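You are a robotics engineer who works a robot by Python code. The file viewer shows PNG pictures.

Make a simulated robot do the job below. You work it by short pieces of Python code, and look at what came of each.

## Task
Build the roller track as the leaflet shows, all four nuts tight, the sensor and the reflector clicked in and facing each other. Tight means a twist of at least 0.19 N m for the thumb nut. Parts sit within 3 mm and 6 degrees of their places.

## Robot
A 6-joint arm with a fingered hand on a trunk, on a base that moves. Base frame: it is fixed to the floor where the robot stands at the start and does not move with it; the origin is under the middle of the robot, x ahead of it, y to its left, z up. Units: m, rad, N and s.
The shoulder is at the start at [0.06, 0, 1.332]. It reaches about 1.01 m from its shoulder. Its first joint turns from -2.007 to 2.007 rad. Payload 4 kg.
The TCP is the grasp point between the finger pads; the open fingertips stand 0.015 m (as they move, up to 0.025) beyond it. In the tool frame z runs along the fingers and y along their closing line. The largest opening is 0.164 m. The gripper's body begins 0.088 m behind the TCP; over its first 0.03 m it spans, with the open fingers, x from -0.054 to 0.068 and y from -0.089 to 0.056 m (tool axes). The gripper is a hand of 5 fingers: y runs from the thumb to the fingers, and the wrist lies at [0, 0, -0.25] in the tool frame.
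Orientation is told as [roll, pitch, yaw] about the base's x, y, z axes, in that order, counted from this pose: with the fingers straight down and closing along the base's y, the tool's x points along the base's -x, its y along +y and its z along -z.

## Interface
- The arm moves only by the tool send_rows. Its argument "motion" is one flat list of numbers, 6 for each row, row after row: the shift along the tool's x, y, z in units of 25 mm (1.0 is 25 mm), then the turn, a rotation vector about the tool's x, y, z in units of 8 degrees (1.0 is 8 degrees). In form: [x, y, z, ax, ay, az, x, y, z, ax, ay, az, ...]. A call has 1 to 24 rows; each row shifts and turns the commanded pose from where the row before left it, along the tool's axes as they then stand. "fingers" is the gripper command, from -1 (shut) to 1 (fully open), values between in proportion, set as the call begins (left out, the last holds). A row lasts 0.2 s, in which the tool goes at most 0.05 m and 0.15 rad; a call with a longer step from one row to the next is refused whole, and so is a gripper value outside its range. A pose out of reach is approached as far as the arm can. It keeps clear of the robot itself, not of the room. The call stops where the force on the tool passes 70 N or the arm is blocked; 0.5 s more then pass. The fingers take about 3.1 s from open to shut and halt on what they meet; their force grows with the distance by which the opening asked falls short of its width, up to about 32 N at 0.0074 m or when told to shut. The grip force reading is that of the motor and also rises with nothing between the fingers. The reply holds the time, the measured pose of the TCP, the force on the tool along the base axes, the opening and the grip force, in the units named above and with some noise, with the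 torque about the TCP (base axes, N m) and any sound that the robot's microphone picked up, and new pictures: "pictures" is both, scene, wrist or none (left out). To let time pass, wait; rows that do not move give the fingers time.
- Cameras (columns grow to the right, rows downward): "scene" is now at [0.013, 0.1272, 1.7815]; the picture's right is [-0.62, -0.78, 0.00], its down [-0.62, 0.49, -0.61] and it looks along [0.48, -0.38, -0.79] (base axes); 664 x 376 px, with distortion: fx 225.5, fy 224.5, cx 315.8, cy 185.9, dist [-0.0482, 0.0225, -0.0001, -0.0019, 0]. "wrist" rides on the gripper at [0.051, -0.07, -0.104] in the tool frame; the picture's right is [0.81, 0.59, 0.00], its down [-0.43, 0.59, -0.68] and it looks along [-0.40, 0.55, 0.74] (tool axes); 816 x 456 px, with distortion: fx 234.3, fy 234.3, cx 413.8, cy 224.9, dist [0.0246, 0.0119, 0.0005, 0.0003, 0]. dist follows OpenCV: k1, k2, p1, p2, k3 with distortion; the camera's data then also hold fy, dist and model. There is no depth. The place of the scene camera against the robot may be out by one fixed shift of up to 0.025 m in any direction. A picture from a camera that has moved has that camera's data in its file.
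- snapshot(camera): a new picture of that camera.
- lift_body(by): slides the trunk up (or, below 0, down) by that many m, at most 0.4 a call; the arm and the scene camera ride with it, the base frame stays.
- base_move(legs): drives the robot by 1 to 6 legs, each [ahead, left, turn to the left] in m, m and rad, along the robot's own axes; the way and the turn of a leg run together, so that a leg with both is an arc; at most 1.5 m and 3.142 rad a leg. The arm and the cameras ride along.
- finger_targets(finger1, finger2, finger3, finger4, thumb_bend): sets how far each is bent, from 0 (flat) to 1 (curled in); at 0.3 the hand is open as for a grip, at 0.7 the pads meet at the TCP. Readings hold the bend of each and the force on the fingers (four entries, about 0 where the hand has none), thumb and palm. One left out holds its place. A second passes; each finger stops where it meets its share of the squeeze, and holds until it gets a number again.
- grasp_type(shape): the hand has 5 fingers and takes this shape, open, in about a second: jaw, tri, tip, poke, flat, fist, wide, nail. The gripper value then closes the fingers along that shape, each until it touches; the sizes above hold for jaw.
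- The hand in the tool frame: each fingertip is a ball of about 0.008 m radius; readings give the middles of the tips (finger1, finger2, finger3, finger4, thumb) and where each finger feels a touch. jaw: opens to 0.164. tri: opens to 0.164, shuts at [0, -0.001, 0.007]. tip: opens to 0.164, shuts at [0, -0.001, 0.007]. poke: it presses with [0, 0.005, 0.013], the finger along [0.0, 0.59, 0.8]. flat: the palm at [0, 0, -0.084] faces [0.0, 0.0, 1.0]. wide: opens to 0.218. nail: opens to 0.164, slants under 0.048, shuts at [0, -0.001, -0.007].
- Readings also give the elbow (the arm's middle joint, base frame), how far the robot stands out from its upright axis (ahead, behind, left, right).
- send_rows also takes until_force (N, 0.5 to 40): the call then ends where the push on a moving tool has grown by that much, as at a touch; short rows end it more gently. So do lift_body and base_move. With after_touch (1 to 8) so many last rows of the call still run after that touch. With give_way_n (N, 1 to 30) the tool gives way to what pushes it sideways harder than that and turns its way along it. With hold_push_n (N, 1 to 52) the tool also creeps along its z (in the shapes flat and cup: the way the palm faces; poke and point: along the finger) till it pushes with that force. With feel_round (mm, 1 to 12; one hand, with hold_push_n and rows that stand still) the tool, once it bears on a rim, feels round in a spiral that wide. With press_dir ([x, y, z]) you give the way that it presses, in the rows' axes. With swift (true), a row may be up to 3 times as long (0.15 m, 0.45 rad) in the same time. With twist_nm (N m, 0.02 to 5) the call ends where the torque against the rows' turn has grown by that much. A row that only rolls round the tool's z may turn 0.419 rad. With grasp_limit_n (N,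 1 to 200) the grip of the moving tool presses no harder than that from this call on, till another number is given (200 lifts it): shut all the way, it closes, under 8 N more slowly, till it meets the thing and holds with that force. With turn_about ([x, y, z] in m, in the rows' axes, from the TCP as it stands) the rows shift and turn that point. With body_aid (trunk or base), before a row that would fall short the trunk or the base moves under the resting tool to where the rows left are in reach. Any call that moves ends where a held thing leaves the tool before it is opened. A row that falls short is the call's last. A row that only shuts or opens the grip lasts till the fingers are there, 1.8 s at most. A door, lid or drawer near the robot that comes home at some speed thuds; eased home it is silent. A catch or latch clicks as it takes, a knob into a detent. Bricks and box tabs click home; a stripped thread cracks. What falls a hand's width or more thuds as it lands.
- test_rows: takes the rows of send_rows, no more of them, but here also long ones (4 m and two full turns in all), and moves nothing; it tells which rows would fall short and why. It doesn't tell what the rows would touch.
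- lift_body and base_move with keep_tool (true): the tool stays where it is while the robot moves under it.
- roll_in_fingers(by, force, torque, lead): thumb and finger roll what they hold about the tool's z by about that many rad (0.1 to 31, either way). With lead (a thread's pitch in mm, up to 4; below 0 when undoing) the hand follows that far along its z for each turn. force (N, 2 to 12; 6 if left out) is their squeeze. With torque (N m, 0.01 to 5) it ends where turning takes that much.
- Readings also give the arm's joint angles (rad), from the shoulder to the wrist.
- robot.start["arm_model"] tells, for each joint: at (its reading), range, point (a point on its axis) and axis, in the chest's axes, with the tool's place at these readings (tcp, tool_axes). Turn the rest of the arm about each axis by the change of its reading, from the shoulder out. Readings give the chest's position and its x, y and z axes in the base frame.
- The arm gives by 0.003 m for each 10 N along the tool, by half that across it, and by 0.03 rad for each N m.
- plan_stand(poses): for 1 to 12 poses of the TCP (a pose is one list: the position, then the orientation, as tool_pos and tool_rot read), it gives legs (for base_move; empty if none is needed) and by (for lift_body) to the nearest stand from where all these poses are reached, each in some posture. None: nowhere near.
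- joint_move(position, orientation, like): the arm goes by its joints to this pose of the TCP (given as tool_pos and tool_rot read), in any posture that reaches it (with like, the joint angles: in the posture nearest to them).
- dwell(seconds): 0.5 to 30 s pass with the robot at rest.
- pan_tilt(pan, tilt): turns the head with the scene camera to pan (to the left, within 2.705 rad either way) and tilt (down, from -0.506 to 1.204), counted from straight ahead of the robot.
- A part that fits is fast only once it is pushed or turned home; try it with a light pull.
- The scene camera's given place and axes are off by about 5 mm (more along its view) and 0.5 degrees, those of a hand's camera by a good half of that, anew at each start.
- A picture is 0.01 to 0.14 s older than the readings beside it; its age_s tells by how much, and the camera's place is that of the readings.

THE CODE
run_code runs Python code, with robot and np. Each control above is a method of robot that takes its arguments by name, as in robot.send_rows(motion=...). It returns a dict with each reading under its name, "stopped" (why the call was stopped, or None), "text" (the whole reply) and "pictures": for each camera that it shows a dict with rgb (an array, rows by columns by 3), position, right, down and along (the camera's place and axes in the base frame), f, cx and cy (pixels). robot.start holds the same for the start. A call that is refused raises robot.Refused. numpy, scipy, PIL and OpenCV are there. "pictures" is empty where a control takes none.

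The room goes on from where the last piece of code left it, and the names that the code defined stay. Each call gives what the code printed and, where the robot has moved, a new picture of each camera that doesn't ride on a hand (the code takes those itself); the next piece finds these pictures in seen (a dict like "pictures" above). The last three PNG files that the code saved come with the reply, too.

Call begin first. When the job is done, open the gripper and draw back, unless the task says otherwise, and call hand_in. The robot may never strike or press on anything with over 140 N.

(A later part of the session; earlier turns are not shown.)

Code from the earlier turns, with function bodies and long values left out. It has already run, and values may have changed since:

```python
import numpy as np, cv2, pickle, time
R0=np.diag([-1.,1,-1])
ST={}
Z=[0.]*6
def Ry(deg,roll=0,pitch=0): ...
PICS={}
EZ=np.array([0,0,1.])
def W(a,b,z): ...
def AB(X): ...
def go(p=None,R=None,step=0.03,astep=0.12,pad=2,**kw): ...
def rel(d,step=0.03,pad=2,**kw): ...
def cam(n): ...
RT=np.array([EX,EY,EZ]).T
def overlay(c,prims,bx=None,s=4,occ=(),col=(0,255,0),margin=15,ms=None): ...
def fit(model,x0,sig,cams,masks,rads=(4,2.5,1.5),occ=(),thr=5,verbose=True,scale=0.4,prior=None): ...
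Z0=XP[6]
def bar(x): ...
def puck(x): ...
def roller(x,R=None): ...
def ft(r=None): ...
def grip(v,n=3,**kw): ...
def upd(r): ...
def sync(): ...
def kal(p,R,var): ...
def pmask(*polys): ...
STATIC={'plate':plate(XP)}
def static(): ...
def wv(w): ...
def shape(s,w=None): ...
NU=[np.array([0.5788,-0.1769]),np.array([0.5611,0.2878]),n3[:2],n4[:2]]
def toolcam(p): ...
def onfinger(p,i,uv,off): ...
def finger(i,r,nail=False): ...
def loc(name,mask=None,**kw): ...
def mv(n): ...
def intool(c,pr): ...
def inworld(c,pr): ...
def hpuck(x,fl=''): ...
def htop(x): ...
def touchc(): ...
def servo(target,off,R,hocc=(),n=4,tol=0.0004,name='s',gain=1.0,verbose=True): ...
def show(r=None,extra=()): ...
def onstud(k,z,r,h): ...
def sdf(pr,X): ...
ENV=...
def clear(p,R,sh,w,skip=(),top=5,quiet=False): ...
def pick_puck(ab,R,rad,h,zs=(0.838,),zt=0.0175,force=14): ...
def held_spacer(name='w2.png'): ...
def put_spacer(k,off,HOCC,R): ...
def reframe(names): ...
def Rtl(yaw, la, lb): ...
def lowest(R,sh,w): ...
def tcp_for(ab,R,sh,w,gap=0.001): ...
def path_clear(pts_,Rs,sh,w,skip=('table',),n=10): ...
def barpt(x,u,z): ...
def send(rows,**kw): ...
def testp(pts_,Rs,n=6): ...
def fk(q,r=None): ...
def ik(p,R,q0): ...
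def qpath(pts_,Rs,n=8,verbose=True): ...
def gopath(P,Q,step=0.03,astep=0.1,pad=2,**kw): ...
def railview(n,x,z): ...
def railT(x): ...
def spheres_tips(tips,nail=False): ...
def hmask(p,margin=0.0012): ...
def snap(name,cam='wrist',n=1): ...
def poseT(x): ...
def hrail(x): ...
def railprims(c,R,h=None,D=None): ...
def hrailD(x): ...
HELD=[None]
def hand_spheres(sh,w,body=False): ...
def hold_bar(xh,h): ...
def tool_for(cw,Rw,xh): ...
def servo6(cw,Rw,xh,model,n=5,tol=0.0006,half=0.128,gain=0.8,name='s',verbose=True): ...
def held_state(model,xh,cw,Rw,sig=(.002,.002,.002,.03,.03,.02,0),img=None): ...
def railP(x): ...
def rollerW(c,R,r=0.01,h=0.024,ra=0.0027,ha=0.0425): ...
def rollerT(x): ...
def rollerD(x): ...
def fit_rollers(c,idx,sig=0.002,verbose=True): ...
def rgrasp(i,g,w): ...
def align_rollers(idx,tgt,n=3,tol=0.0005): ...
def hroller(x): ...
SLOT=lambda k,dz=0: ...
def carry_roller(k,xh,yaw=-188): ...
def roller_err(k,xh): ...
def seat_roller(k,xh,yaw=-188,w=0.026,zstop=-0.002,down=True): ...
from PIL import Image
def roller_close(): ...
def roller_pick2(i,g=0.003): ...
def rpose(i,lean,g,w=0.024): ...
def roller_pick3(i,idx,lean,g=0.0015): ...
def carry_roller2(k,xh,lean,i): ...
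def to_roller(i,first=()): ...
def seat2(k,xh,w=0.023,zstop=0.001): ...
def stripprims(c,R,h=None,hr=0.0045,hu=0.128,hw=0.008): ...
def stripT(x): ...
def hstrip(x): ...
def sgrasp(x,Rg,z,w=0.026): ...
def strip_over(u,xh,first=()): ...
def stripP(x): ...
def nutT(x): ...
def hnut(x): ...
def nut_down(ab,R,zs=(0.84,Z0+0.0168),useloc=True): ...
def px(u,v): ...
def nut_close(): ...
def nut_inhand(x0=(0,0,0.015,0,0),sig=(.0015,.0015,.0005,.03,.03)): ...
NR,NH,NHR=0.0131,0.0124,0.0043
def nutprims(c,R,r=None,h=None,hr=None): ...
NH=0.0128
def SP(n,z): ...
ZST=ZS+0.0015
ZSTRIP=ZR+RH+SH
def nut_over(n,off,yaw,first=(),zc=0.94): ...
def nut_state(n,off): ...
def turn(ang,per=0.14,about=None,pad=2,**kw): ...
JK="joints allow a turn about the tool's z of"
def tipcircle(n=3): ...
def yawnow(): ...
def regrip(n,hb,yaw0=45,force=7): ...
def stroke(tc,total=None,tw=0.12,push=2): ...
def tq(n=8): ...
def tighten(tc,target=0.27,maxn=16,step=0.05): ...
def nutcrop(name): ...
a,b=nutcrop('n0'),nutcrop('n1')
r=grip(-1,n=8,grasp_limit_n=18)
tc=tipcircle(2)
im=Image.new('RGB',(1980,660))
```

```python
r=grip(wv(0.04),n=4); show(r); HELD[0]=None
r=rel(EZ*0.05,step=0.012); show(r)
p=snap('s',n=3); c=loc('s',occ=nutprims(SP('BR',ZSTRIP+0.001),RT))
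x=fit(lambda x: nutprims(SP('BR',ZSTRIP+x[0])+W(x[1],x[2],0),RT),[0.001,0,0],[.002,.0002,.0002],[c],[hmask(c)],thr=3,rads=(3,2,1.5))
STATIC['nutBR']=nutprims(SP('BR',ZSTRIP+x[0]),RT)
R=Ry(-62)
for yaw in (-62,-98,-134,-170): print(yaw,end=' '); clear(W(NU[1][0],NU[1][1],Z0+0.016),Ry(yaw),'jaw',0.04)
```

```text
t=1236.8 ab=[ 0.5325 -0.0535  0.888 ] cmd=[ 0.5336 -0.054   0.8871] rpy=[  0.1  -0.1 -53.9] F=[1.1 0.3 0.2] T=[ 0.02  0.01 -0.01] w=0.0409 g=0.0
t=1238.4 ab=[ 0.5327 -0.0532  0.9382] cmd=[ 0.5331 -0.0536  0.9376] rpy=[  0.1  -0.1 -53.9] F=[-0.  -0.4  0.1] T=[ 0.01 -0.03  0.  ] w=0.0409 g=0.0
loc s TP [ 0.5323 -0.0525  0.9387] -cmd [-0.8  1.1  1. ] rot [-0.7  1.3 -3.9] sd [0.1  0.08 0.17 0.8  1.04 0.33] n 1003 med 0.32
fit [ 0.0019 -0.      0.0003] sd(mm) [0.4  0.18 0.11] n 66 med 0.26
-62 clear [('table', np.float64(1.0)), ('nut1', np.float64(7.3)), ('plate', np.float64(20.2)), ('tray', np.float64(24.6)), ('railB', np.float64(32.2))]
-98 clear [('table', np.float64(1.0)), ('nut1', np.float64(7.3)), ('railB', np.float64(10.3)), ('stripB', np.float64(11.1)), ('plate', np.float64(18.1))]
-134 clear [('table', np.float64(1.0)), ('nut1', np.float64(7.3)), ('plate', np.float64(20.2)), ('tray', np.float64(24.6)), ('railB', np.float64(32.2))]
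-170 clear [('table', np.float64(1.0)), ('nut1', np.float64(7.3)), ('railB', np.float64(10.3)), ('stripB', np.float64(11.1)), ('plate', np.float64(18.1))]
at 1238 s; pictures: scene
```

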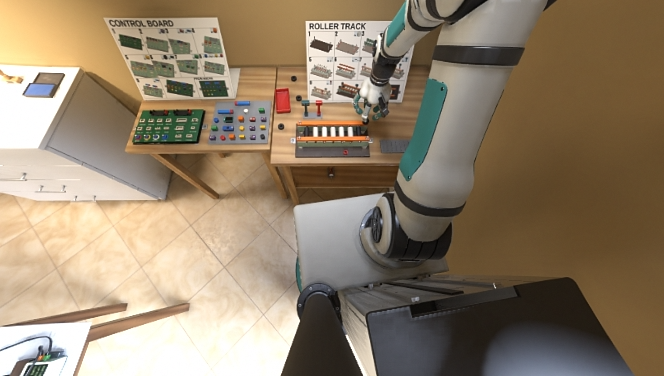

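```python
def nutT(x): return nutprims(W(x[0],x[1],Z0),RT,*x[2:])
def nut_down(ab,R,zs=(0.84,Z0+0.0175),useloc=True):
    ab=np.array(ab[:2],float)
    for z in zs:
        r=go(W(*ab,z),R,step=0.005 if z>0.83 else 0.002,until_force=3); show(r)
        if r['stopped']: return None
        snap('s',n=2); c=loc('s',verbose=False) if useloc else cam('s')
        x=fit(nutT,[*ab,NR,NH,NHR],[.002,.002,0,0,0],[c],[hmask(c)],thr=3,rads=(4,2,1.5))
        d=np.linalg.norm(x[:2]-ab); ab=x[:2]
        overlay(c,nutT(x),bx=(320,190,490,340),s=6).save('w1.png')
        if d>0.004: print('moved?'); return None
    o=c['TR'].T@(W(*ab,Z0)-c['TP']); print('nut in tool',o)
    return o
def nut_close2():
    r=rel(EZ*-0.004,step=0.0006,until_force=2.0); show(r,['finger forces'])
    r=send([Z]*8,fingers=-1.0,grasp_limit_n=7,hold_push_n=1.5); sync(); show(r,['finger forces'])
    r=rel(EZ*0.008,step=0.002,pad=4); show(r,['finger forces'])
    xh=nut_inhand((0,0,0.0152,0,0),(.0015,.0015,.0004,.02,.02)); tc=tipcircle(5); print('tip circle',tc)
    return np.r_[(xh[:2]+tc[:2])/2,0.0152],xh,tc
way=[W(0.53,0.0,0.945),W(0.53,0.27,0.945),W(NU[1][0],NU[1][1],0.93),W(NU[1][0],NU[1][1],0.88)]
if qpath(way,[R]*4) and path_clear(way,[R]*4,'jaw',0.04)>0.008:
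    r=gopath(way,[R]*4,step=0.025); show(r)
    o=nut_down(NU[1],R,zs=(0.86,0.84,Z0+0.018))
    if o is not None and np.hypot(*o[:2])<0.0025: off,xh,tc=nut_close2()
```

```text
q end [-0.42  0.84  1.55  0.    0.74 -0.06] min|q6| 0.64 max|q5| 0.00 margin 0.54 err 0.0000
path [('sensor', 38.5), ('nutBR', 39.8), ('stripB', 43.2), ('plate', 46.6), ('railB', 47.2)]
t=1242.8 ab=[0.5598 0.2879 0.8823] cmd=[0.5604 0.2879 0.8813] rpy=[  0.   0. -62.] F=[ 0.2 -0.  -0.2] T=[-0.01  0.01  0.02] w=0.0409 g=0.0
t=1244.3 ab=[0.5621 0.2887 0.8597] cmd=[0.5615 0.2881 0.8599] rpy=[  0.   0. -62.] F=[-0.1  0.3 -0.4] T=[-0.    0.03  0.  ] w=0.0409 g=0.1
fit [0.5604 0.2872 0.0131 0.0128 0.0043] sd(mm) [0.09 0.13 0.   0.   0.  ] n 60 med 0.2
t=1245.7 ab=[0.5617 0.2862 0.8404] cmd=[0.5605 0.2871 0.84  ] rpy=[ -0.1  -0.  -62. ] F=[-0.  -0.1  0. ] T=[-0.   -0.04  0.01] w=0.0409 g=0.0
fit [0.5602 0.2874 0.0131 0.0128 0.0043] sd(mm) [0.11 0.09 0.   0.   0.  ] n 69 med 0.28
t=1248.5 ab=[0.5604 0.2887 0.8194] cmd=[0.5602 0.2875 0.819 ] rpy=[  0.   0. -62.] F=[0.1 0.2 0. ] T=[ 0.02 -0.01 -0.02] w=0.0409 g=0.1
fit [0.5605 0.2875 0.0131 0.0128 0.0043] sd(mm) [0.1  0.07 0.   0.   0.  ] n 94 med 0.35
nut in tool [-0.0007  0.0003  0.0186]
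t=1250.5 ab=[0.5591 0.2864 0.8169] cmd=[0.56   0.2877 0.8154] rpy=[ -0.1  -0.  -62. ] F=[ 0.1  0.4 -0.1] T=[ 0.03 -0.01 -0.01] w=0.0409 g=0.2 | finger forces: [0.0, 0.0, 0.1, 0.0, 0.1, 0.0]
t=1253.3 ab=[0.5592 0.2865 0.8167] cmd=[0.5592 0.2865 0.8167] rpy=[  0.   0. -62.] F=[ 0.4 -0.1  1.6] T=[ 0.01 -0.04 -0.01] w=0.0204 g=6.8 | finger forces: [7.2, 5.4, 9.6, 5.0, 7.3, 0.1]
t=1255.2 ab=[0.5592 0.2861 0.8244] cmd=[0.5592 0.2863 0.8245] rpy=[ -0.1  -0.  -62. ] F=[ 0.1 -0.2 -0.1] T=[-0.01 -0.01 -0.01] w=0.0203 g=6.8 | finger forces: [6.4, 5.4, 8.0, 5.1, 7.1, 0.0]
fit [-0.0004  0.0008  0.0152  0.011   0.0069] sd(mm) [ 0.31  0.37  0.38 16.65 16.17] n 32 med 0.18
tips centre [-0.0003  0.0006  0.0067] radii [0.0179 0.0191 0.019  0.019  0.0166]
tip circle [-0.0004  0.0011  0.0183]
at 1257 s; pictures: scene, w1.png
```

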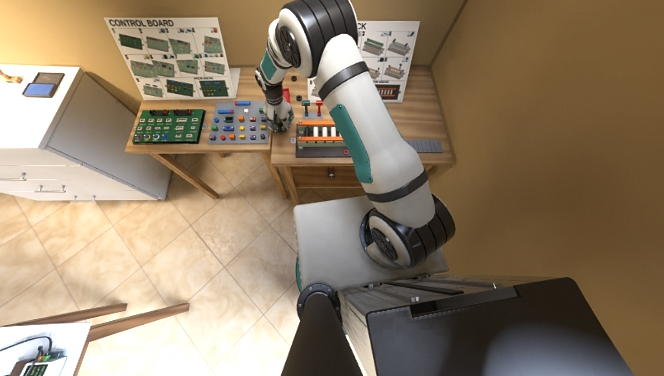

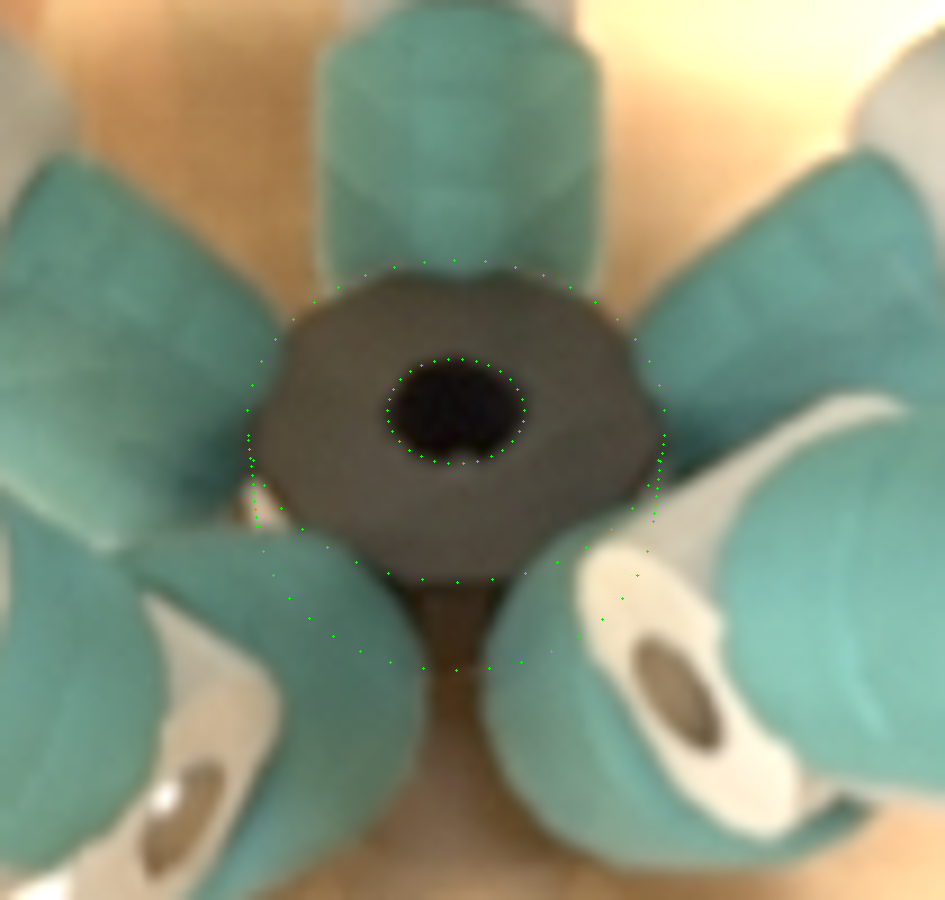

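```python
def nut_put(n,off,yaw,first=(),zc=0.94):
    R=Ry(yaw); pt=SP(n,ZST+0.007)-R@off
    way=[w for w,_ in first]+[np.r_[pt[:2],zc],pt]; Rs=[q for _,q in first]+[R,R]
    HELD[0]=(np.array([off-[0,0,0.006]]),np.array([0.008]))
    if not(qpath(way,Rs) and path_clear(way,Rs,'now',0)>0.003): return None
    r=gopath(way,Rs,step=0.02,astep=0.12); show(r,['finger forces',JK])
    if r['stopped']: return None
    model=lambda x: hnut([*x[:3],0,0]); xh=np.r_[off,0,0,0]
    c=servo6(SP(n,ZST+0.003),R@R0,xh,model,n=2,tol=0.0004,half=0.013)
    c=servo(SP(n,ZST+0.002),off,R,model(xh),n=6,tol=0.0005,gain=0.7)
    overlay(c,static()+inworld(c,model(xh)),bx=(200,120,620,420),s=3.5).save('w1.png')
    r=rel(EZ*-0.009,step=0.0007,until_force=2.5,pad=3); show(r,['finger forces'])
    e,c=nut_state(n,off); return e
ENV.pop('nut1')
p0=ST['cp'].copy()
e=nut_put('BL',off,-30,[(np.r_[p0[:2],0.935],Ry(-62))])
```

```text
q end [-0.31  0.65  1.83  0.    0.65 -0.73] min|q6| 0.65 max|q5| 0.00 margin 0.59 err 0.0000
path [('plate', 6.5), ('stripB', 15.7), ('railB', 24.7), ('slot0', 27.7), ('sensor', 39.1)]
t=1259.9 ab=[0.5323 0.2018 0.9041] cmd=[0.5322 0.2019 0.9037] rpy=[ -0.2   0.1 -30.3] F=[ 0.1 -0.1 -0.4] T=[-0.02  0.04  0.01] w=0.0204 g=6.8 | finger forces: [6.7, 6.1, 8.0, 5.7, 7.2, 0.1] | joints allow a turn about the tool's z of: [3.665, -2.269]
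 ends err mm [ 0.2 -0.7 -4. ] [ 0.2 -0.7 -3.9] rot mrad [ 2.8 -1.8  2.2]
 ends err mm [-0.3  0.2 -1.1] [-0.2  0.2 -1. ] rot mrad [-6.2 -2.1  2.3]
 servo err mm [-0.25  0.18 -2.04] rot mrad [-6.1 -2.   2.3] reading-vision [ 1.3 -1.4 -0.1]
t=1263.6 ab=[0.5312 0.2016 0.8929] cmd=[0.5312 0.2016 0.8929] rpy=[  0.3   0.3 -30.1] F=[ 0.5 -0.1  0.9] T=[-0.01 -0.01 -0.01] w=0.0197 g=6.9 STOP: stopped in row 12: the force on the tool changed by as much as was asked | finger forces: [6.4, 5.0, 8.4, 4.9, 7.7, 0.0]
 nut bottom rel. strip top mm [-0.23  0.46  6.74] tilt mrad [ 1.7 -6.6] reading z 7.17
at 1264 s; pictures: scene, w1.png
```

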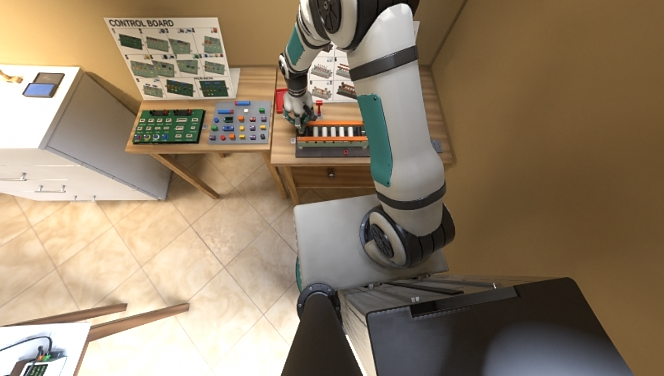

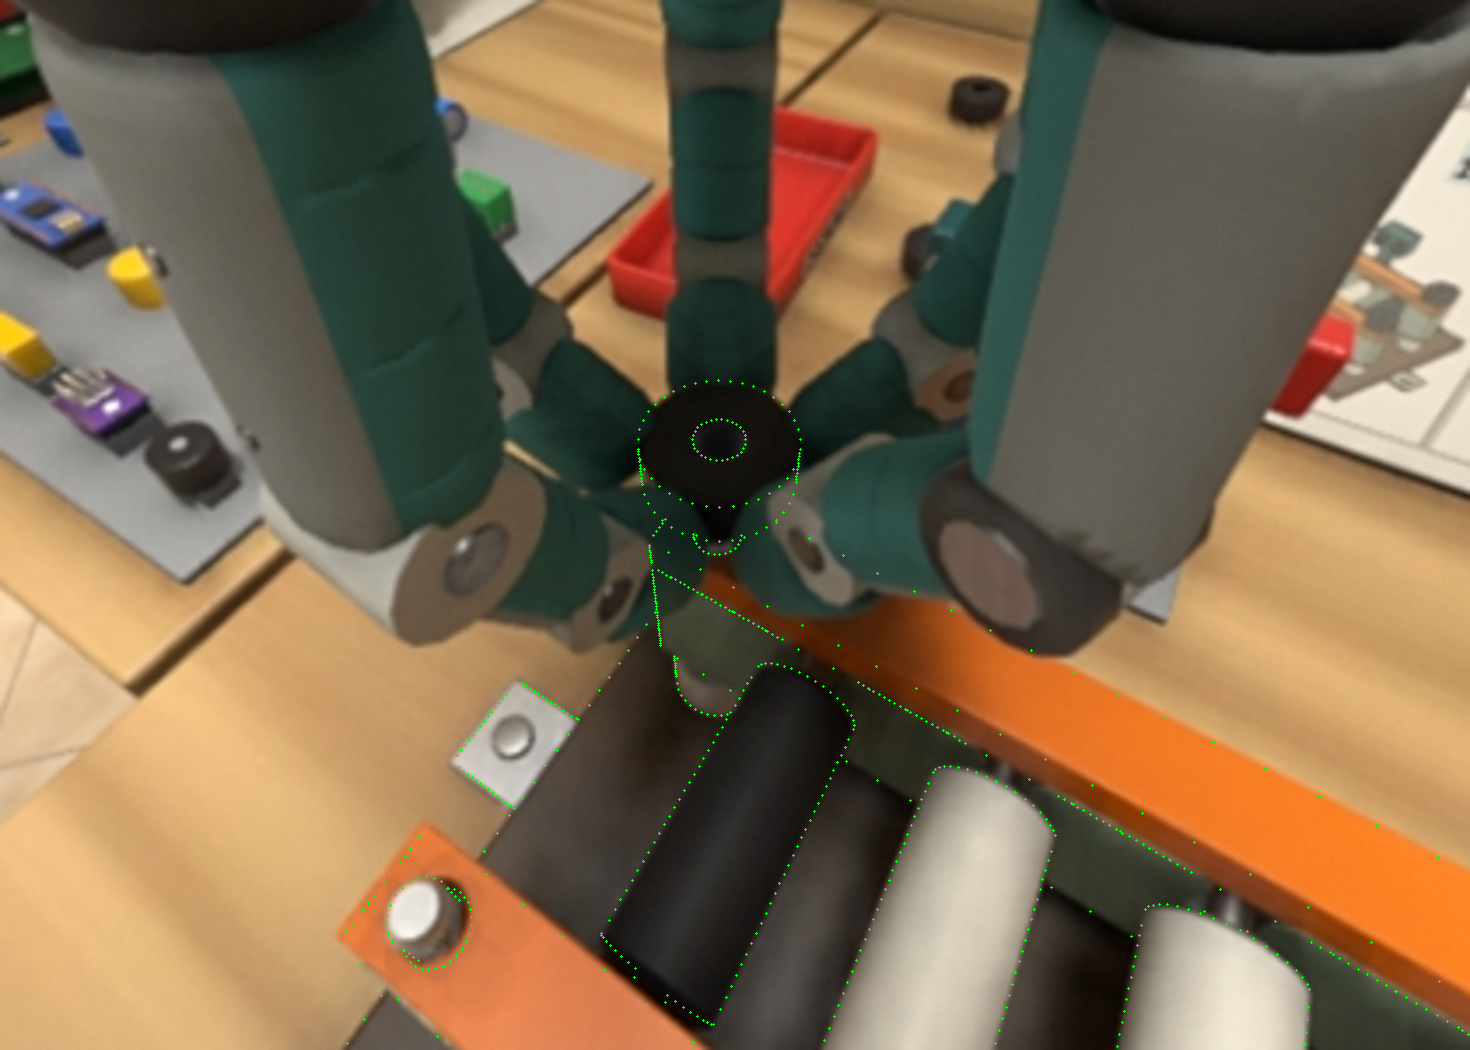

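```python
def spin_clear(n):
    best={}
    for y in range(0,360,12):
        for k,v in clear(SP(n,ZSTRIP+0.018),Ry(y),'jaw',0.04,quiet=True,top=99,skip=['plate','stripB','stripF']): best[k]=min(best.get(k,9),v)
    o=sorted(best.items(),key=lambda t:t[1])[:5]; print([(k,round(float(v)*1000,1)) for k,v in o]); return o[0][1]
def regrip2(n,hb,force=7,q0=-2.55,zmin=0.0185):
    r=grip(wv(0.038),n=3)
    zt=ZSTRIP+max(hb+0.0168,zmin)
    if ST['cp'][2]<zt: rel(EZ*(zt-ST['cp'][2]),step=0.002,pad=0)
    ang=ST['r']['joint angles'][6]-q0
    if ang>0.05:
        r=turn(-ang,per=0.3,pad=1)
        if r['stopped']: show(r); return None
    R=Ry(yawnow()); go(SP(n,zt),R,step=0.002)
    c=servo(SP(n,zt),np.zeros(3),R,hnut([0,0,zt-ZSTRIP-hb,0,0]),n=2,tol=0.0007,gain=0.7,verbose=False)
    if abs(c['TP'][2]-zt)>0.0007: rel(EZ*(zt-c['TP'][2]),step=0.002,pad=3)
    p=snap('g',n=2); c=loc('g',occ=nutprims(SP(n,ZSTRIP+hb),RT),update=False,verbose=False)
    x=fit(lambda x: nutprims(SP(n,ZSTRIP+x[0])+W(x[1],x[2],0),RT),[hb+0.001,0,0],[.002,.0002,.0002],[c],[hmask(c)],thr=3,rads=(3,2,1.5),verbose=False)
    r=grip(-1,n=7,grasp_limit_n=force); tc=tipcircle(2)
    print(' nut h %.2f'%(x[0]*1000),'tcp-stud',np.round(AB(c['TP']-SP(n,zt))*1000,1),'circle',np.round(tc*1000,1),'ff',ST['r']['finger forces'])
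    return x[0],tc
def turn_lead(ang,tc,per=0.14,pad=1,**kw):
    n=int(np.ceil(abs(ang)/per)); rows=[[0,0,0.0015*ang/n/(2*np.pi)/0.025,0,0,np.degrees(ang/n)/8]]*n+[[0]*6]*pad
    r=upd(robot.send_rows(motion=[float(v) for q in rows for v in q],turn_about=[float(tc[0]),float(tc[1]),0.0],**kw)); sync(); return r
def run_down(n,off):
    tot,st=stroke(off)
    z0=ST['p'][2]; r=rel(EZ*0.003,step=0.0005,until_force=4,pad=3); show(r); held=bool(r['stopped']) and ST['p'][2]-z0<0.002
    print('held',held)
    if not held or st: return None
    while tot<17.5:
        o=regrip2(n,0.0067-0.0015*tot/(2*np.pi))
        if not o: return None
        d,st=stroke(o[1],total=min(5.0,ST['r'][JK][0]-0.35,21.5-tot)); tot+=d
        if st: break
    return tot
if spin_clear('BL')>0.01: tot=run_down('BL',off); print(tot)
```

```text
[('railB', 9.8), ('slot0', 11.9), ('sensor', 23.4), ('slot1', 26.2), ('railF', 32.2)]
at 1264 s; pictures: none, as the robot has not moved
```

```python
tot=run_down('BL',off); print(tot)
```

```text
t=1266.5 ab=[0.5314 0.2036 0.892 ] cmd=[0.5314 0.2036 0.892 ] rpy=[   0.1    0.2 -124.8] F=[ 1.  -0.1  2.8] T=[-0.   -0.04  0.03] w=0.0201 g=7.1
t=1269.4 ab=[0.5346 0.2028 0.8922] cmd=[0.5346 0.2028 0.8922] rpy=[ -0.3   0.  139.9] F=[ 0.5 -0.5  1. ] T=[-0.04  0.01  0.01] w=0.0201 g=6.9
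 turned 3.32 rad
t=1271.4 ab=[0.5346 0.2028 0.8924] cmd=[0.5346 0.2028 0.8924] rpy=[ -0.3   0.  140.3] F=[ 1.9 -0.6 -1.6] T=[-0.06 -0.02 -0.01] w=0.0200 g=6.6 STOP: stopped in row 7: the force on the tool changed by as much as was asked
held True
 nut h 6.62 tcp-stud [ 0.5 -0.3  0.2] circle [-1.   0.6 18.7] ff [4.9, 8.0, 7.3, 6.5, 7.8, 0.0]
t=1287.1 ab=[0.5311 0.2033 0.8939] cmd=[0.5311 0.2033 0.8939] rpy=[ -0.3   0.1 -69. ] F=[ 0.8 -1.1  0.6] T=[-0.01 -0.06  0.04] w=0.0191 g=7.0
t=1291.1 ab=[0.5342 0.2031 0.8917] cmd=[0.5342 0.2031 0.8917] rpy=[  0.2  -0.4 147.8] F=[-2.1 -2.8  3.3] T=[-0.11  0.    0.01] w=0.0193 g=7.3
 turned 5.00 rad
 nut h 6.04 tcp-stud [ 0.9  0.4 -0.2] circle [ 0.1  1.5 18.4] ff [5.2, 7.0, 9.0, 6.5, 8.8, 0.0]
t=1307.6 ab=[0.5321 0.2019 0.8909] cmd=[0.5321 0.2019 0.8909] rpy=[  0.2   0.1 -69.5] F=[1.6 0.3 1.2] T=[ 0.01 -0.03  0.03] w=0.0180 g=7.1
t=1311.7 ab=[0.5328 0.2034 0.8917] cmd=[0.5328 0.2034 0.8917] rpy=[ -0.2   0.2 147.4] F=[ 1.2 -0.4  1.5] T=[-0.01 -0.    0.01] w=0.0171 g=6.6
 turned 5.00 rad
 nut h 4.95 tcp-stud [0.5 0.4 0.3] circle [ 0.3  0.5 19. ] ff [5.3, 4.0, 5.0, 5.0, 4.9, 0.0]
t=1326.0 ab=[0.5323 0.2013 0.8899] cmd=[0.5323 0.2013 0.8899] rpy=[ -0.2   0.2 -68.5] F=[-2.5  0.4  0.4] T=[0.01 0.05 0.05] w=0.0206 g=7.0
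t=1330.0 ab=[0.5324 0.2028 0.8889] cmd=[0.5324 0.2028 0.8889] rpy=[ -0.1  -0.4 147.9] F=[0.5 0.4 1.4] T=[-0.02  0.03  0.04] w=0.0201 g=7.3
 turned 5.01 rad
18.331
at 1330 s; pictures: scene
```

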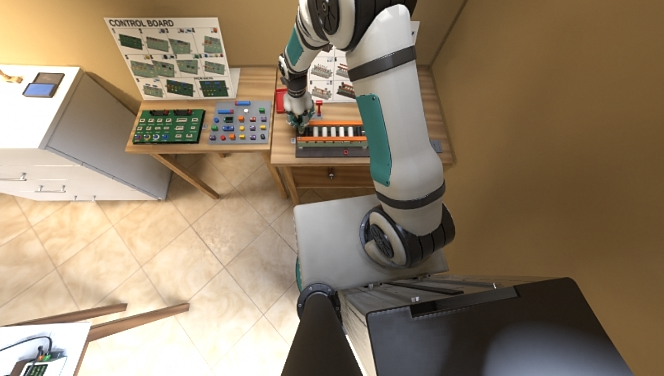

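```python
def meanT(n=6):
    rs=[send([Z]) for j in range(n)]; snd=[(k,v) for q in rs for k,v in q.items() if 'sound' in k or 'heard' in k]
    return np.mean([q['wrist_torque'][2] for q in rs]),AB(np.mean([q['ft_force'] for q in rs],0)),snd
def finish(n,hb,target=0.255):
    o=regrip2(n,hb,force=9,zmin=0.0195)
    if not o: return None
    if o[0]>0.0029:
        ang=min(5.0,(o[0]-0.0026)/0.0015*2*np.pi)
        for part in (ang/2,ang/2):
            r=turn_lead(part,o[1],twist_nm=0.1); show(r)
            if r['stopped']: break
    o=regrip2(n,0.001,force=18,zmin=0.0188)
    if not o: return None
    tc=o[1]; q0=ST['r']['joint angles'][6]
    for i in range(40):
        T,F,snd=meanT(4 if i==0 or T<0.15 else 8); print('  dq %.2f T %.3f F %s z %.4f'%(ST['r']['joint angles'][6]-q0,T,np.round(F,1),ST['p'][2]),snd,'max touch z %.1f'%(1000*max(t[2] for t in ST['r']['touch'] if t)))
        if T>=target or snd or ST['r'][JK][0]<0.6: break
        st=float(np.clip((target-T)/0.25,0.04,0.6))
        r=turn_lead(st,tc,per=0.05,pad=2,twist_nm=max(0.06,min(0.15,target+0.03-T)))
        if any('sound' in k for k in r): show(r); break
    return T
T=finish('BL',0.0029)
```

```text
nut h 3.89 tcp-stud [-0.2 -0.2 -0.7] circle [-0.5  0.4 18.6] ff [5.6, 4.4, 5.1, 6.6, 5.4, 0.0]
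t=1344.6 ab=[0.5314 0.2032 0.8896] cmd=[0.5314 0.2032 0.8896] rpy=[  0.3  -0.3 -69.7] F=[ 4.2 -1.2  0.2] T=[-0.01 -0.04 -0.01] w=0.0228 g=8.8
t=1348.8 ab=[0.5318 0.2033 0.8904] cmd=[0.5318 0.2033 0.8904] rpy=[ -0.1   0.4 147.1] F=[ 4.  -0.2  0.3] T=[ 0.01 -0.04  0.02] w=0.0223 g=8.9
 nut h 2.99 tcp-stud [-0.1 -0.3  0.2] circle [-0.9 -0.  18.4] ff [10.0, 10.6, 11.4, 11.4, 9.1, 0.0]
  dq 0.00 T -0.025 F [-0.3  0.4 -0. ] z 0.8901 [] max touch z 6.3
  dq 0.60 T 0.035 F [ 1.3 -4.3  0.1] z 0.8895 [] max touch z 5.9
  dq 1.20 T 0.042 F [-0.8 -3.7  0.2] z 0.8877 [] max touch z 6.5
  dq 1.79 T 0.138 F [ 1.5 -4.5 -0. ] z 0.8878 [] max touch z 6.1
  dq 2.27 T 0.220 F [-1.  -4.5 -0.2] z 0.8884 [] max touch z 6.4
  dq 2.41 T 0.222 F [ 1.1 -5.5  0. ] z 0.8883 [] max touch z 5.9
  dq 2.54 T 0.242 F [ 0.8 -4.3  0.2] z 0.8885 [] max touch z 6.7
  dq 2.59 T 0.254 F [ 0.9 -4.4 -0.2] z 0.8883 [] max touch z 6.9
  dq 2.62 T 0.253 F [ 1.1 -4.8 -0.4] z 0.8883 [] max touch z 6.0
  dq 2.67 T 0.240 F [-0.6 -4.1  0.8] z 0.8882 [] max touch z 6.2
  dq 2.71 T 0.212 F [ 0.4 -2.9 -0. ] z 0.8883 [] max touch z 6.4
  dq 2.84 T 0.236 F [ 1.2 -1.1  0.1] z 0.8883 [] max touch z 6.0
  dq 2.91 T 0.268 F [ 1.4 -0.4  0.5] z 0.8883 [] max touch z 6.2
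at 1416 s; pictures: scene
```

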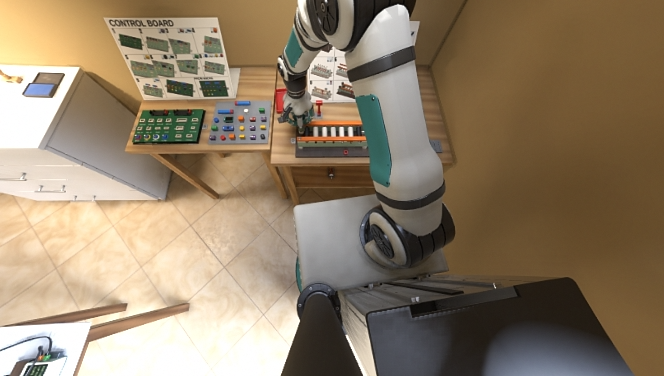

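```python
def nut_done(n):
    r=grip(wv(0.04),n=4); HELD[0]=None
    r=rel(EZ*0.055,step=0.012); show(r)
    p=snap('s',n=3); c=loc('s',occ=nutprims(SP(n,ZSTRIP+0.001),RT))
    x=fit(lambda x: nutprims(SP(n,ZSTRIP+x[0])+W(x[1],x[2],0),RT),[0.0015,0,0],[.002,.0002,.0002],[c],[hmask(c)],thr=3,rads=(3,2,1.5))
    STATIC['nut'+n]=nutprims(SP(n,ZSTRIP+x[0]),RT)
    overlay(c,static(),bx=(200,120,620,420),s=3.5).save('w1.png')
nut_done('BL')
for k in ['tray','sensor','refl','leaf','leafbase','prop']: print(k,[(AB(q[1]),q[3]) for q in ENV[k]])
for i in (2,3):
  for yaw in range(-134,-40,8):
    o=clear(W(NU[i][0],NU[i][1],Z0+0.016),Ry(yaw),'jaw',0.036,quiet=True,top=3,skip=['table','nut%d'%i]); print(i,yaw,[(k,round(float(v)*1000,1)) for k,v in o])
```

```text
t=1419.3 ab=[0.5325 0.2051 0.9417] cmd=[0.5327 0.2041 0.9425] rpy=[  0.2  -0.5 -91.2] F=[ 0.1 -0.4  0.4] T=[-0.03  0.02  0.03] w=0.0398 g=0.1
loc s TP [0.5324 0.2046 0.9418] -cmd [-0.3  0.5 -0.7] rot [-0.4 -1.1 -4. ] sd [0.1  0.12 0.22 0.95 0.9  0.38] n 808 med 0.53
fit [0.0008 0.     0.    ] sd(mm) [0.4  0.17 0.13] n 71 med 0.29
tray [(array([0.7   , 0.284 , 0.8099]), array([0.063, 0.03 , 0.009]))]
sensor [(array([0.625 , 0.184 , 0.8509]), array([0.008, 0.008, 0.05 ])), (array([0.625 , 0.184 , 0.8889]), array([0.012, 0.019, 0.012]))]
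refl [(array([0.625 , 0.128 , 0.8509]), array([0.008, 0.008, 0.05 ])), (array([0.625 , 0.128 , 0.8889]), array([0.008, 0.014, 0.012]))]
leaf [(array([ 0.7675, -0.0355,  0.9355]), array([0.002 , 0.209 , 0.1545]))]
leafbase [(array([ 0.79  , -0.036 ,  0.8029]), array([0.105, 0.21 , 0.003]))]
prop [(array([ 0.82  , -0.036 ,  0.8609]), array([0.055, 0.128, 0.06 ]))]
2 -134 [('leaf', -12.1), ('tray', -4.4), ('leafbase', 8.2)]
2 -126 [('leaf', -12.8), ('tray', -5.2), ('leafbase', 9.5)]
2 -118 [('leaf', -9.4), ('tray', -5.5), ('leafbase', 11.2)]
2 -110 [('tray', -5.4), ('leaf', -4.4), ('leafbase', 10.3)]
2 -102 [('tray', -4.9), ('leaf', -2.4), ('leafbase', 8.8)]
2 -94 [('leaf', -6.9), ('tray', -3.8), ('leafbase', 7.7)]
2 -86 [('leaf', -10.5), ('tray', -1.9), ('leafbase', 7.2)]
2 -78 [('leaf', -10.9), ('tray', -0.9), ('leafbase', 7.1)]
2 -70 [('leaf', -12.2), ('tray', -2.9), ('leafbase', 7.4)]
2 -62 [('leaf', -12.1), ('tray', -4.4), ('leafbase', 8.2)]
2 -54 [('leaf', -12.8), ('tray', -5.2), ('sensor', 5.1)]
2 -46 [('leaf', -9.4), ('tray', -5.5), ('sensor', 5.0)]
3 -134 [('leaf', 22.2), ('wallB', 27.8), ('leafbase', 28.6)]
3 -126 [('leaf', 22.2), ('tray', 26.6), ('wallB', 28.3)]
3 -118 [('leaf', 22.2), ('tray', 24.3), ('wallB', 29.9)]
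3 -110 [('leaf', 22.2), ('tray', 22.8), ('leafbase', 31.5)]
3 -102 [('leaf', 22.2), ('tray', 22.9), ('leafbase', 29.4)]
3 -94 [('leaf', 22.2), ('tray', 24.8), ('leafbase', 28.0)]
3 -86 [('leaf', 22.2), ('leafbase', 27.2), ('tray', 28.4)]
3 -78 [('leaf', 22.2), ('leafbase', 27.0), ('wallB', 29.9)]
3 -70 [('leaf', 22.2), ('leafbase', 27.5), ('wallB', 28.3)]
3 -62 [('leaf', 22.2), ('wallB', 27.8), ('leafbase', 28.6)]
3 -54 [('leaf', 22.2), ('tray', 26.6), ('wallB', 28.3)]
3 -46 [('leaf', 22.2), ('tray', 24.3), ('wallB', 29.9)]
at 1419 s; pictures: scene, w1.png
```

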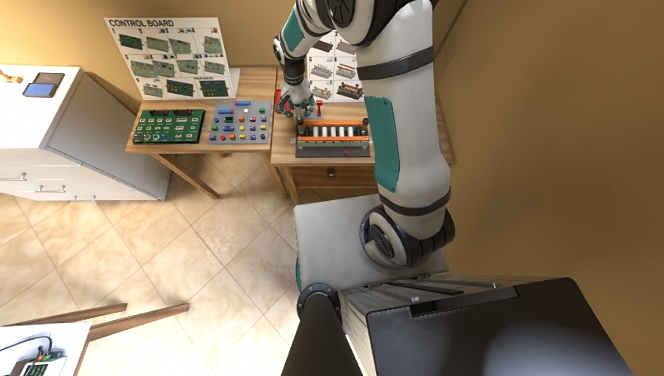

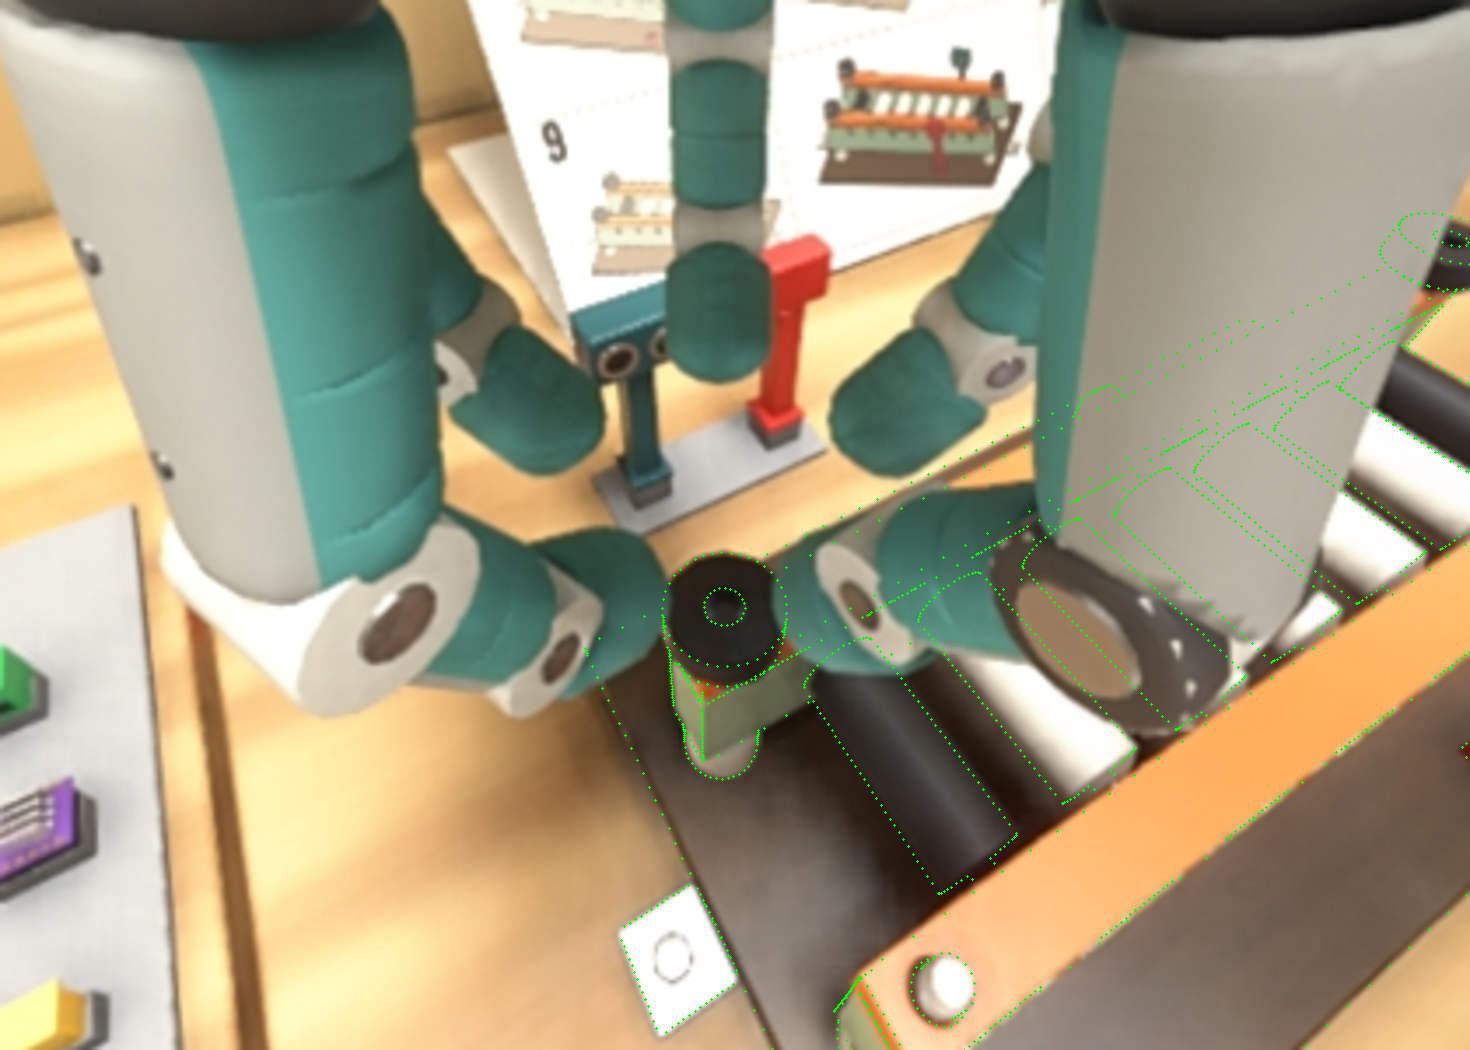

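```python
r=go(W(0.54,0.22,0.97),Ry(-62),step=0.02); shape('wide')
names=[]
for j,(a,b,z,yaw) in enumerate([(0.56,0.20,0.945,-62),(0.63,0.25,0.95,-70),(0.66,0.29,0.945,-110)]):
    way=[W(a,b,z)]
    if not qpath(way,[Ry(yaw)]) or path_clear(way,[Ry(yaw)],'wide',0.218)<0.012: continue
    r=go(W(a,b,z),Ry(yaw),step=0.02); p=snap('k%d'%j,n=3); c=loc('k%d'%j); names.append('k%d'%j)
    overlay(c,ENV['tray']+ENV['leaf']+ENV['nut2']+ENV['nut3']+ENV['sensor']+ENV['refl']+ENV['leafbase'],bx=(200,100,620,400),s=4).save(['w.png','w1.png','w2.png'][j])
```

```text
q end [-0.29  0.63  1.74  0.    0.77 -0.19] min|q6| 0.77 max|q5| 0.00 margin 0.61 err 0.0000
path [('refl', 56.3), ('sensor', 60.6), ('stripF', 77.5), ('leaf', 81.9), ('slot1', 86.5)]
loc k0 TP [0.5585 0.1975 0.9449] -cmd [-1.4 -2.1 -0.5] rot [-0.7 -3.1  4.3] sd [0.13 0.12 0.22 1.13 1.1  0.66] n 629 med 0.36
q end [-0.32  0.82  1.38  0.    0.94 -0.03] min|q6| 0.78 max|q5| 0.00 margin 0.48 err 0.0000
path [('refl', 49.8), ('leaf', 58.2), ('sensor', 61.0), ('nutBL', 68.6), ('plate', 73.6)]
loc k1 TP [0.6326 0.2503 0.9504] -cmd [2.2 0.4 0.3] rot [ 2.9  5.2 -2.4] sd [0.17 0.3  0.62 1.41 1.38 1.11] n 94 med 0.28
q end [-0.35  0.95  1.16  0.    1.03  0.7 ] min|q6| 0.95 max|q5| 0.01 margin 0.38 err 0.0000
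path [('leaf', 35.1), ('sensor', 48.1), ('refl', 50.5), ('nutBL', 68.5), ('plate', 73.5)]
loc k2 TP [0.6576 0.2903 0.9451] -cmd [-2.3  0.4 -0.1] rot [-0.  -0.9  2.6] sd [0.21 0.26 0.42 1.05 1.22 0.71] n 202 med 0.39
at 1427 s; pictures: scene, w.png, w1.png, w2.png
```

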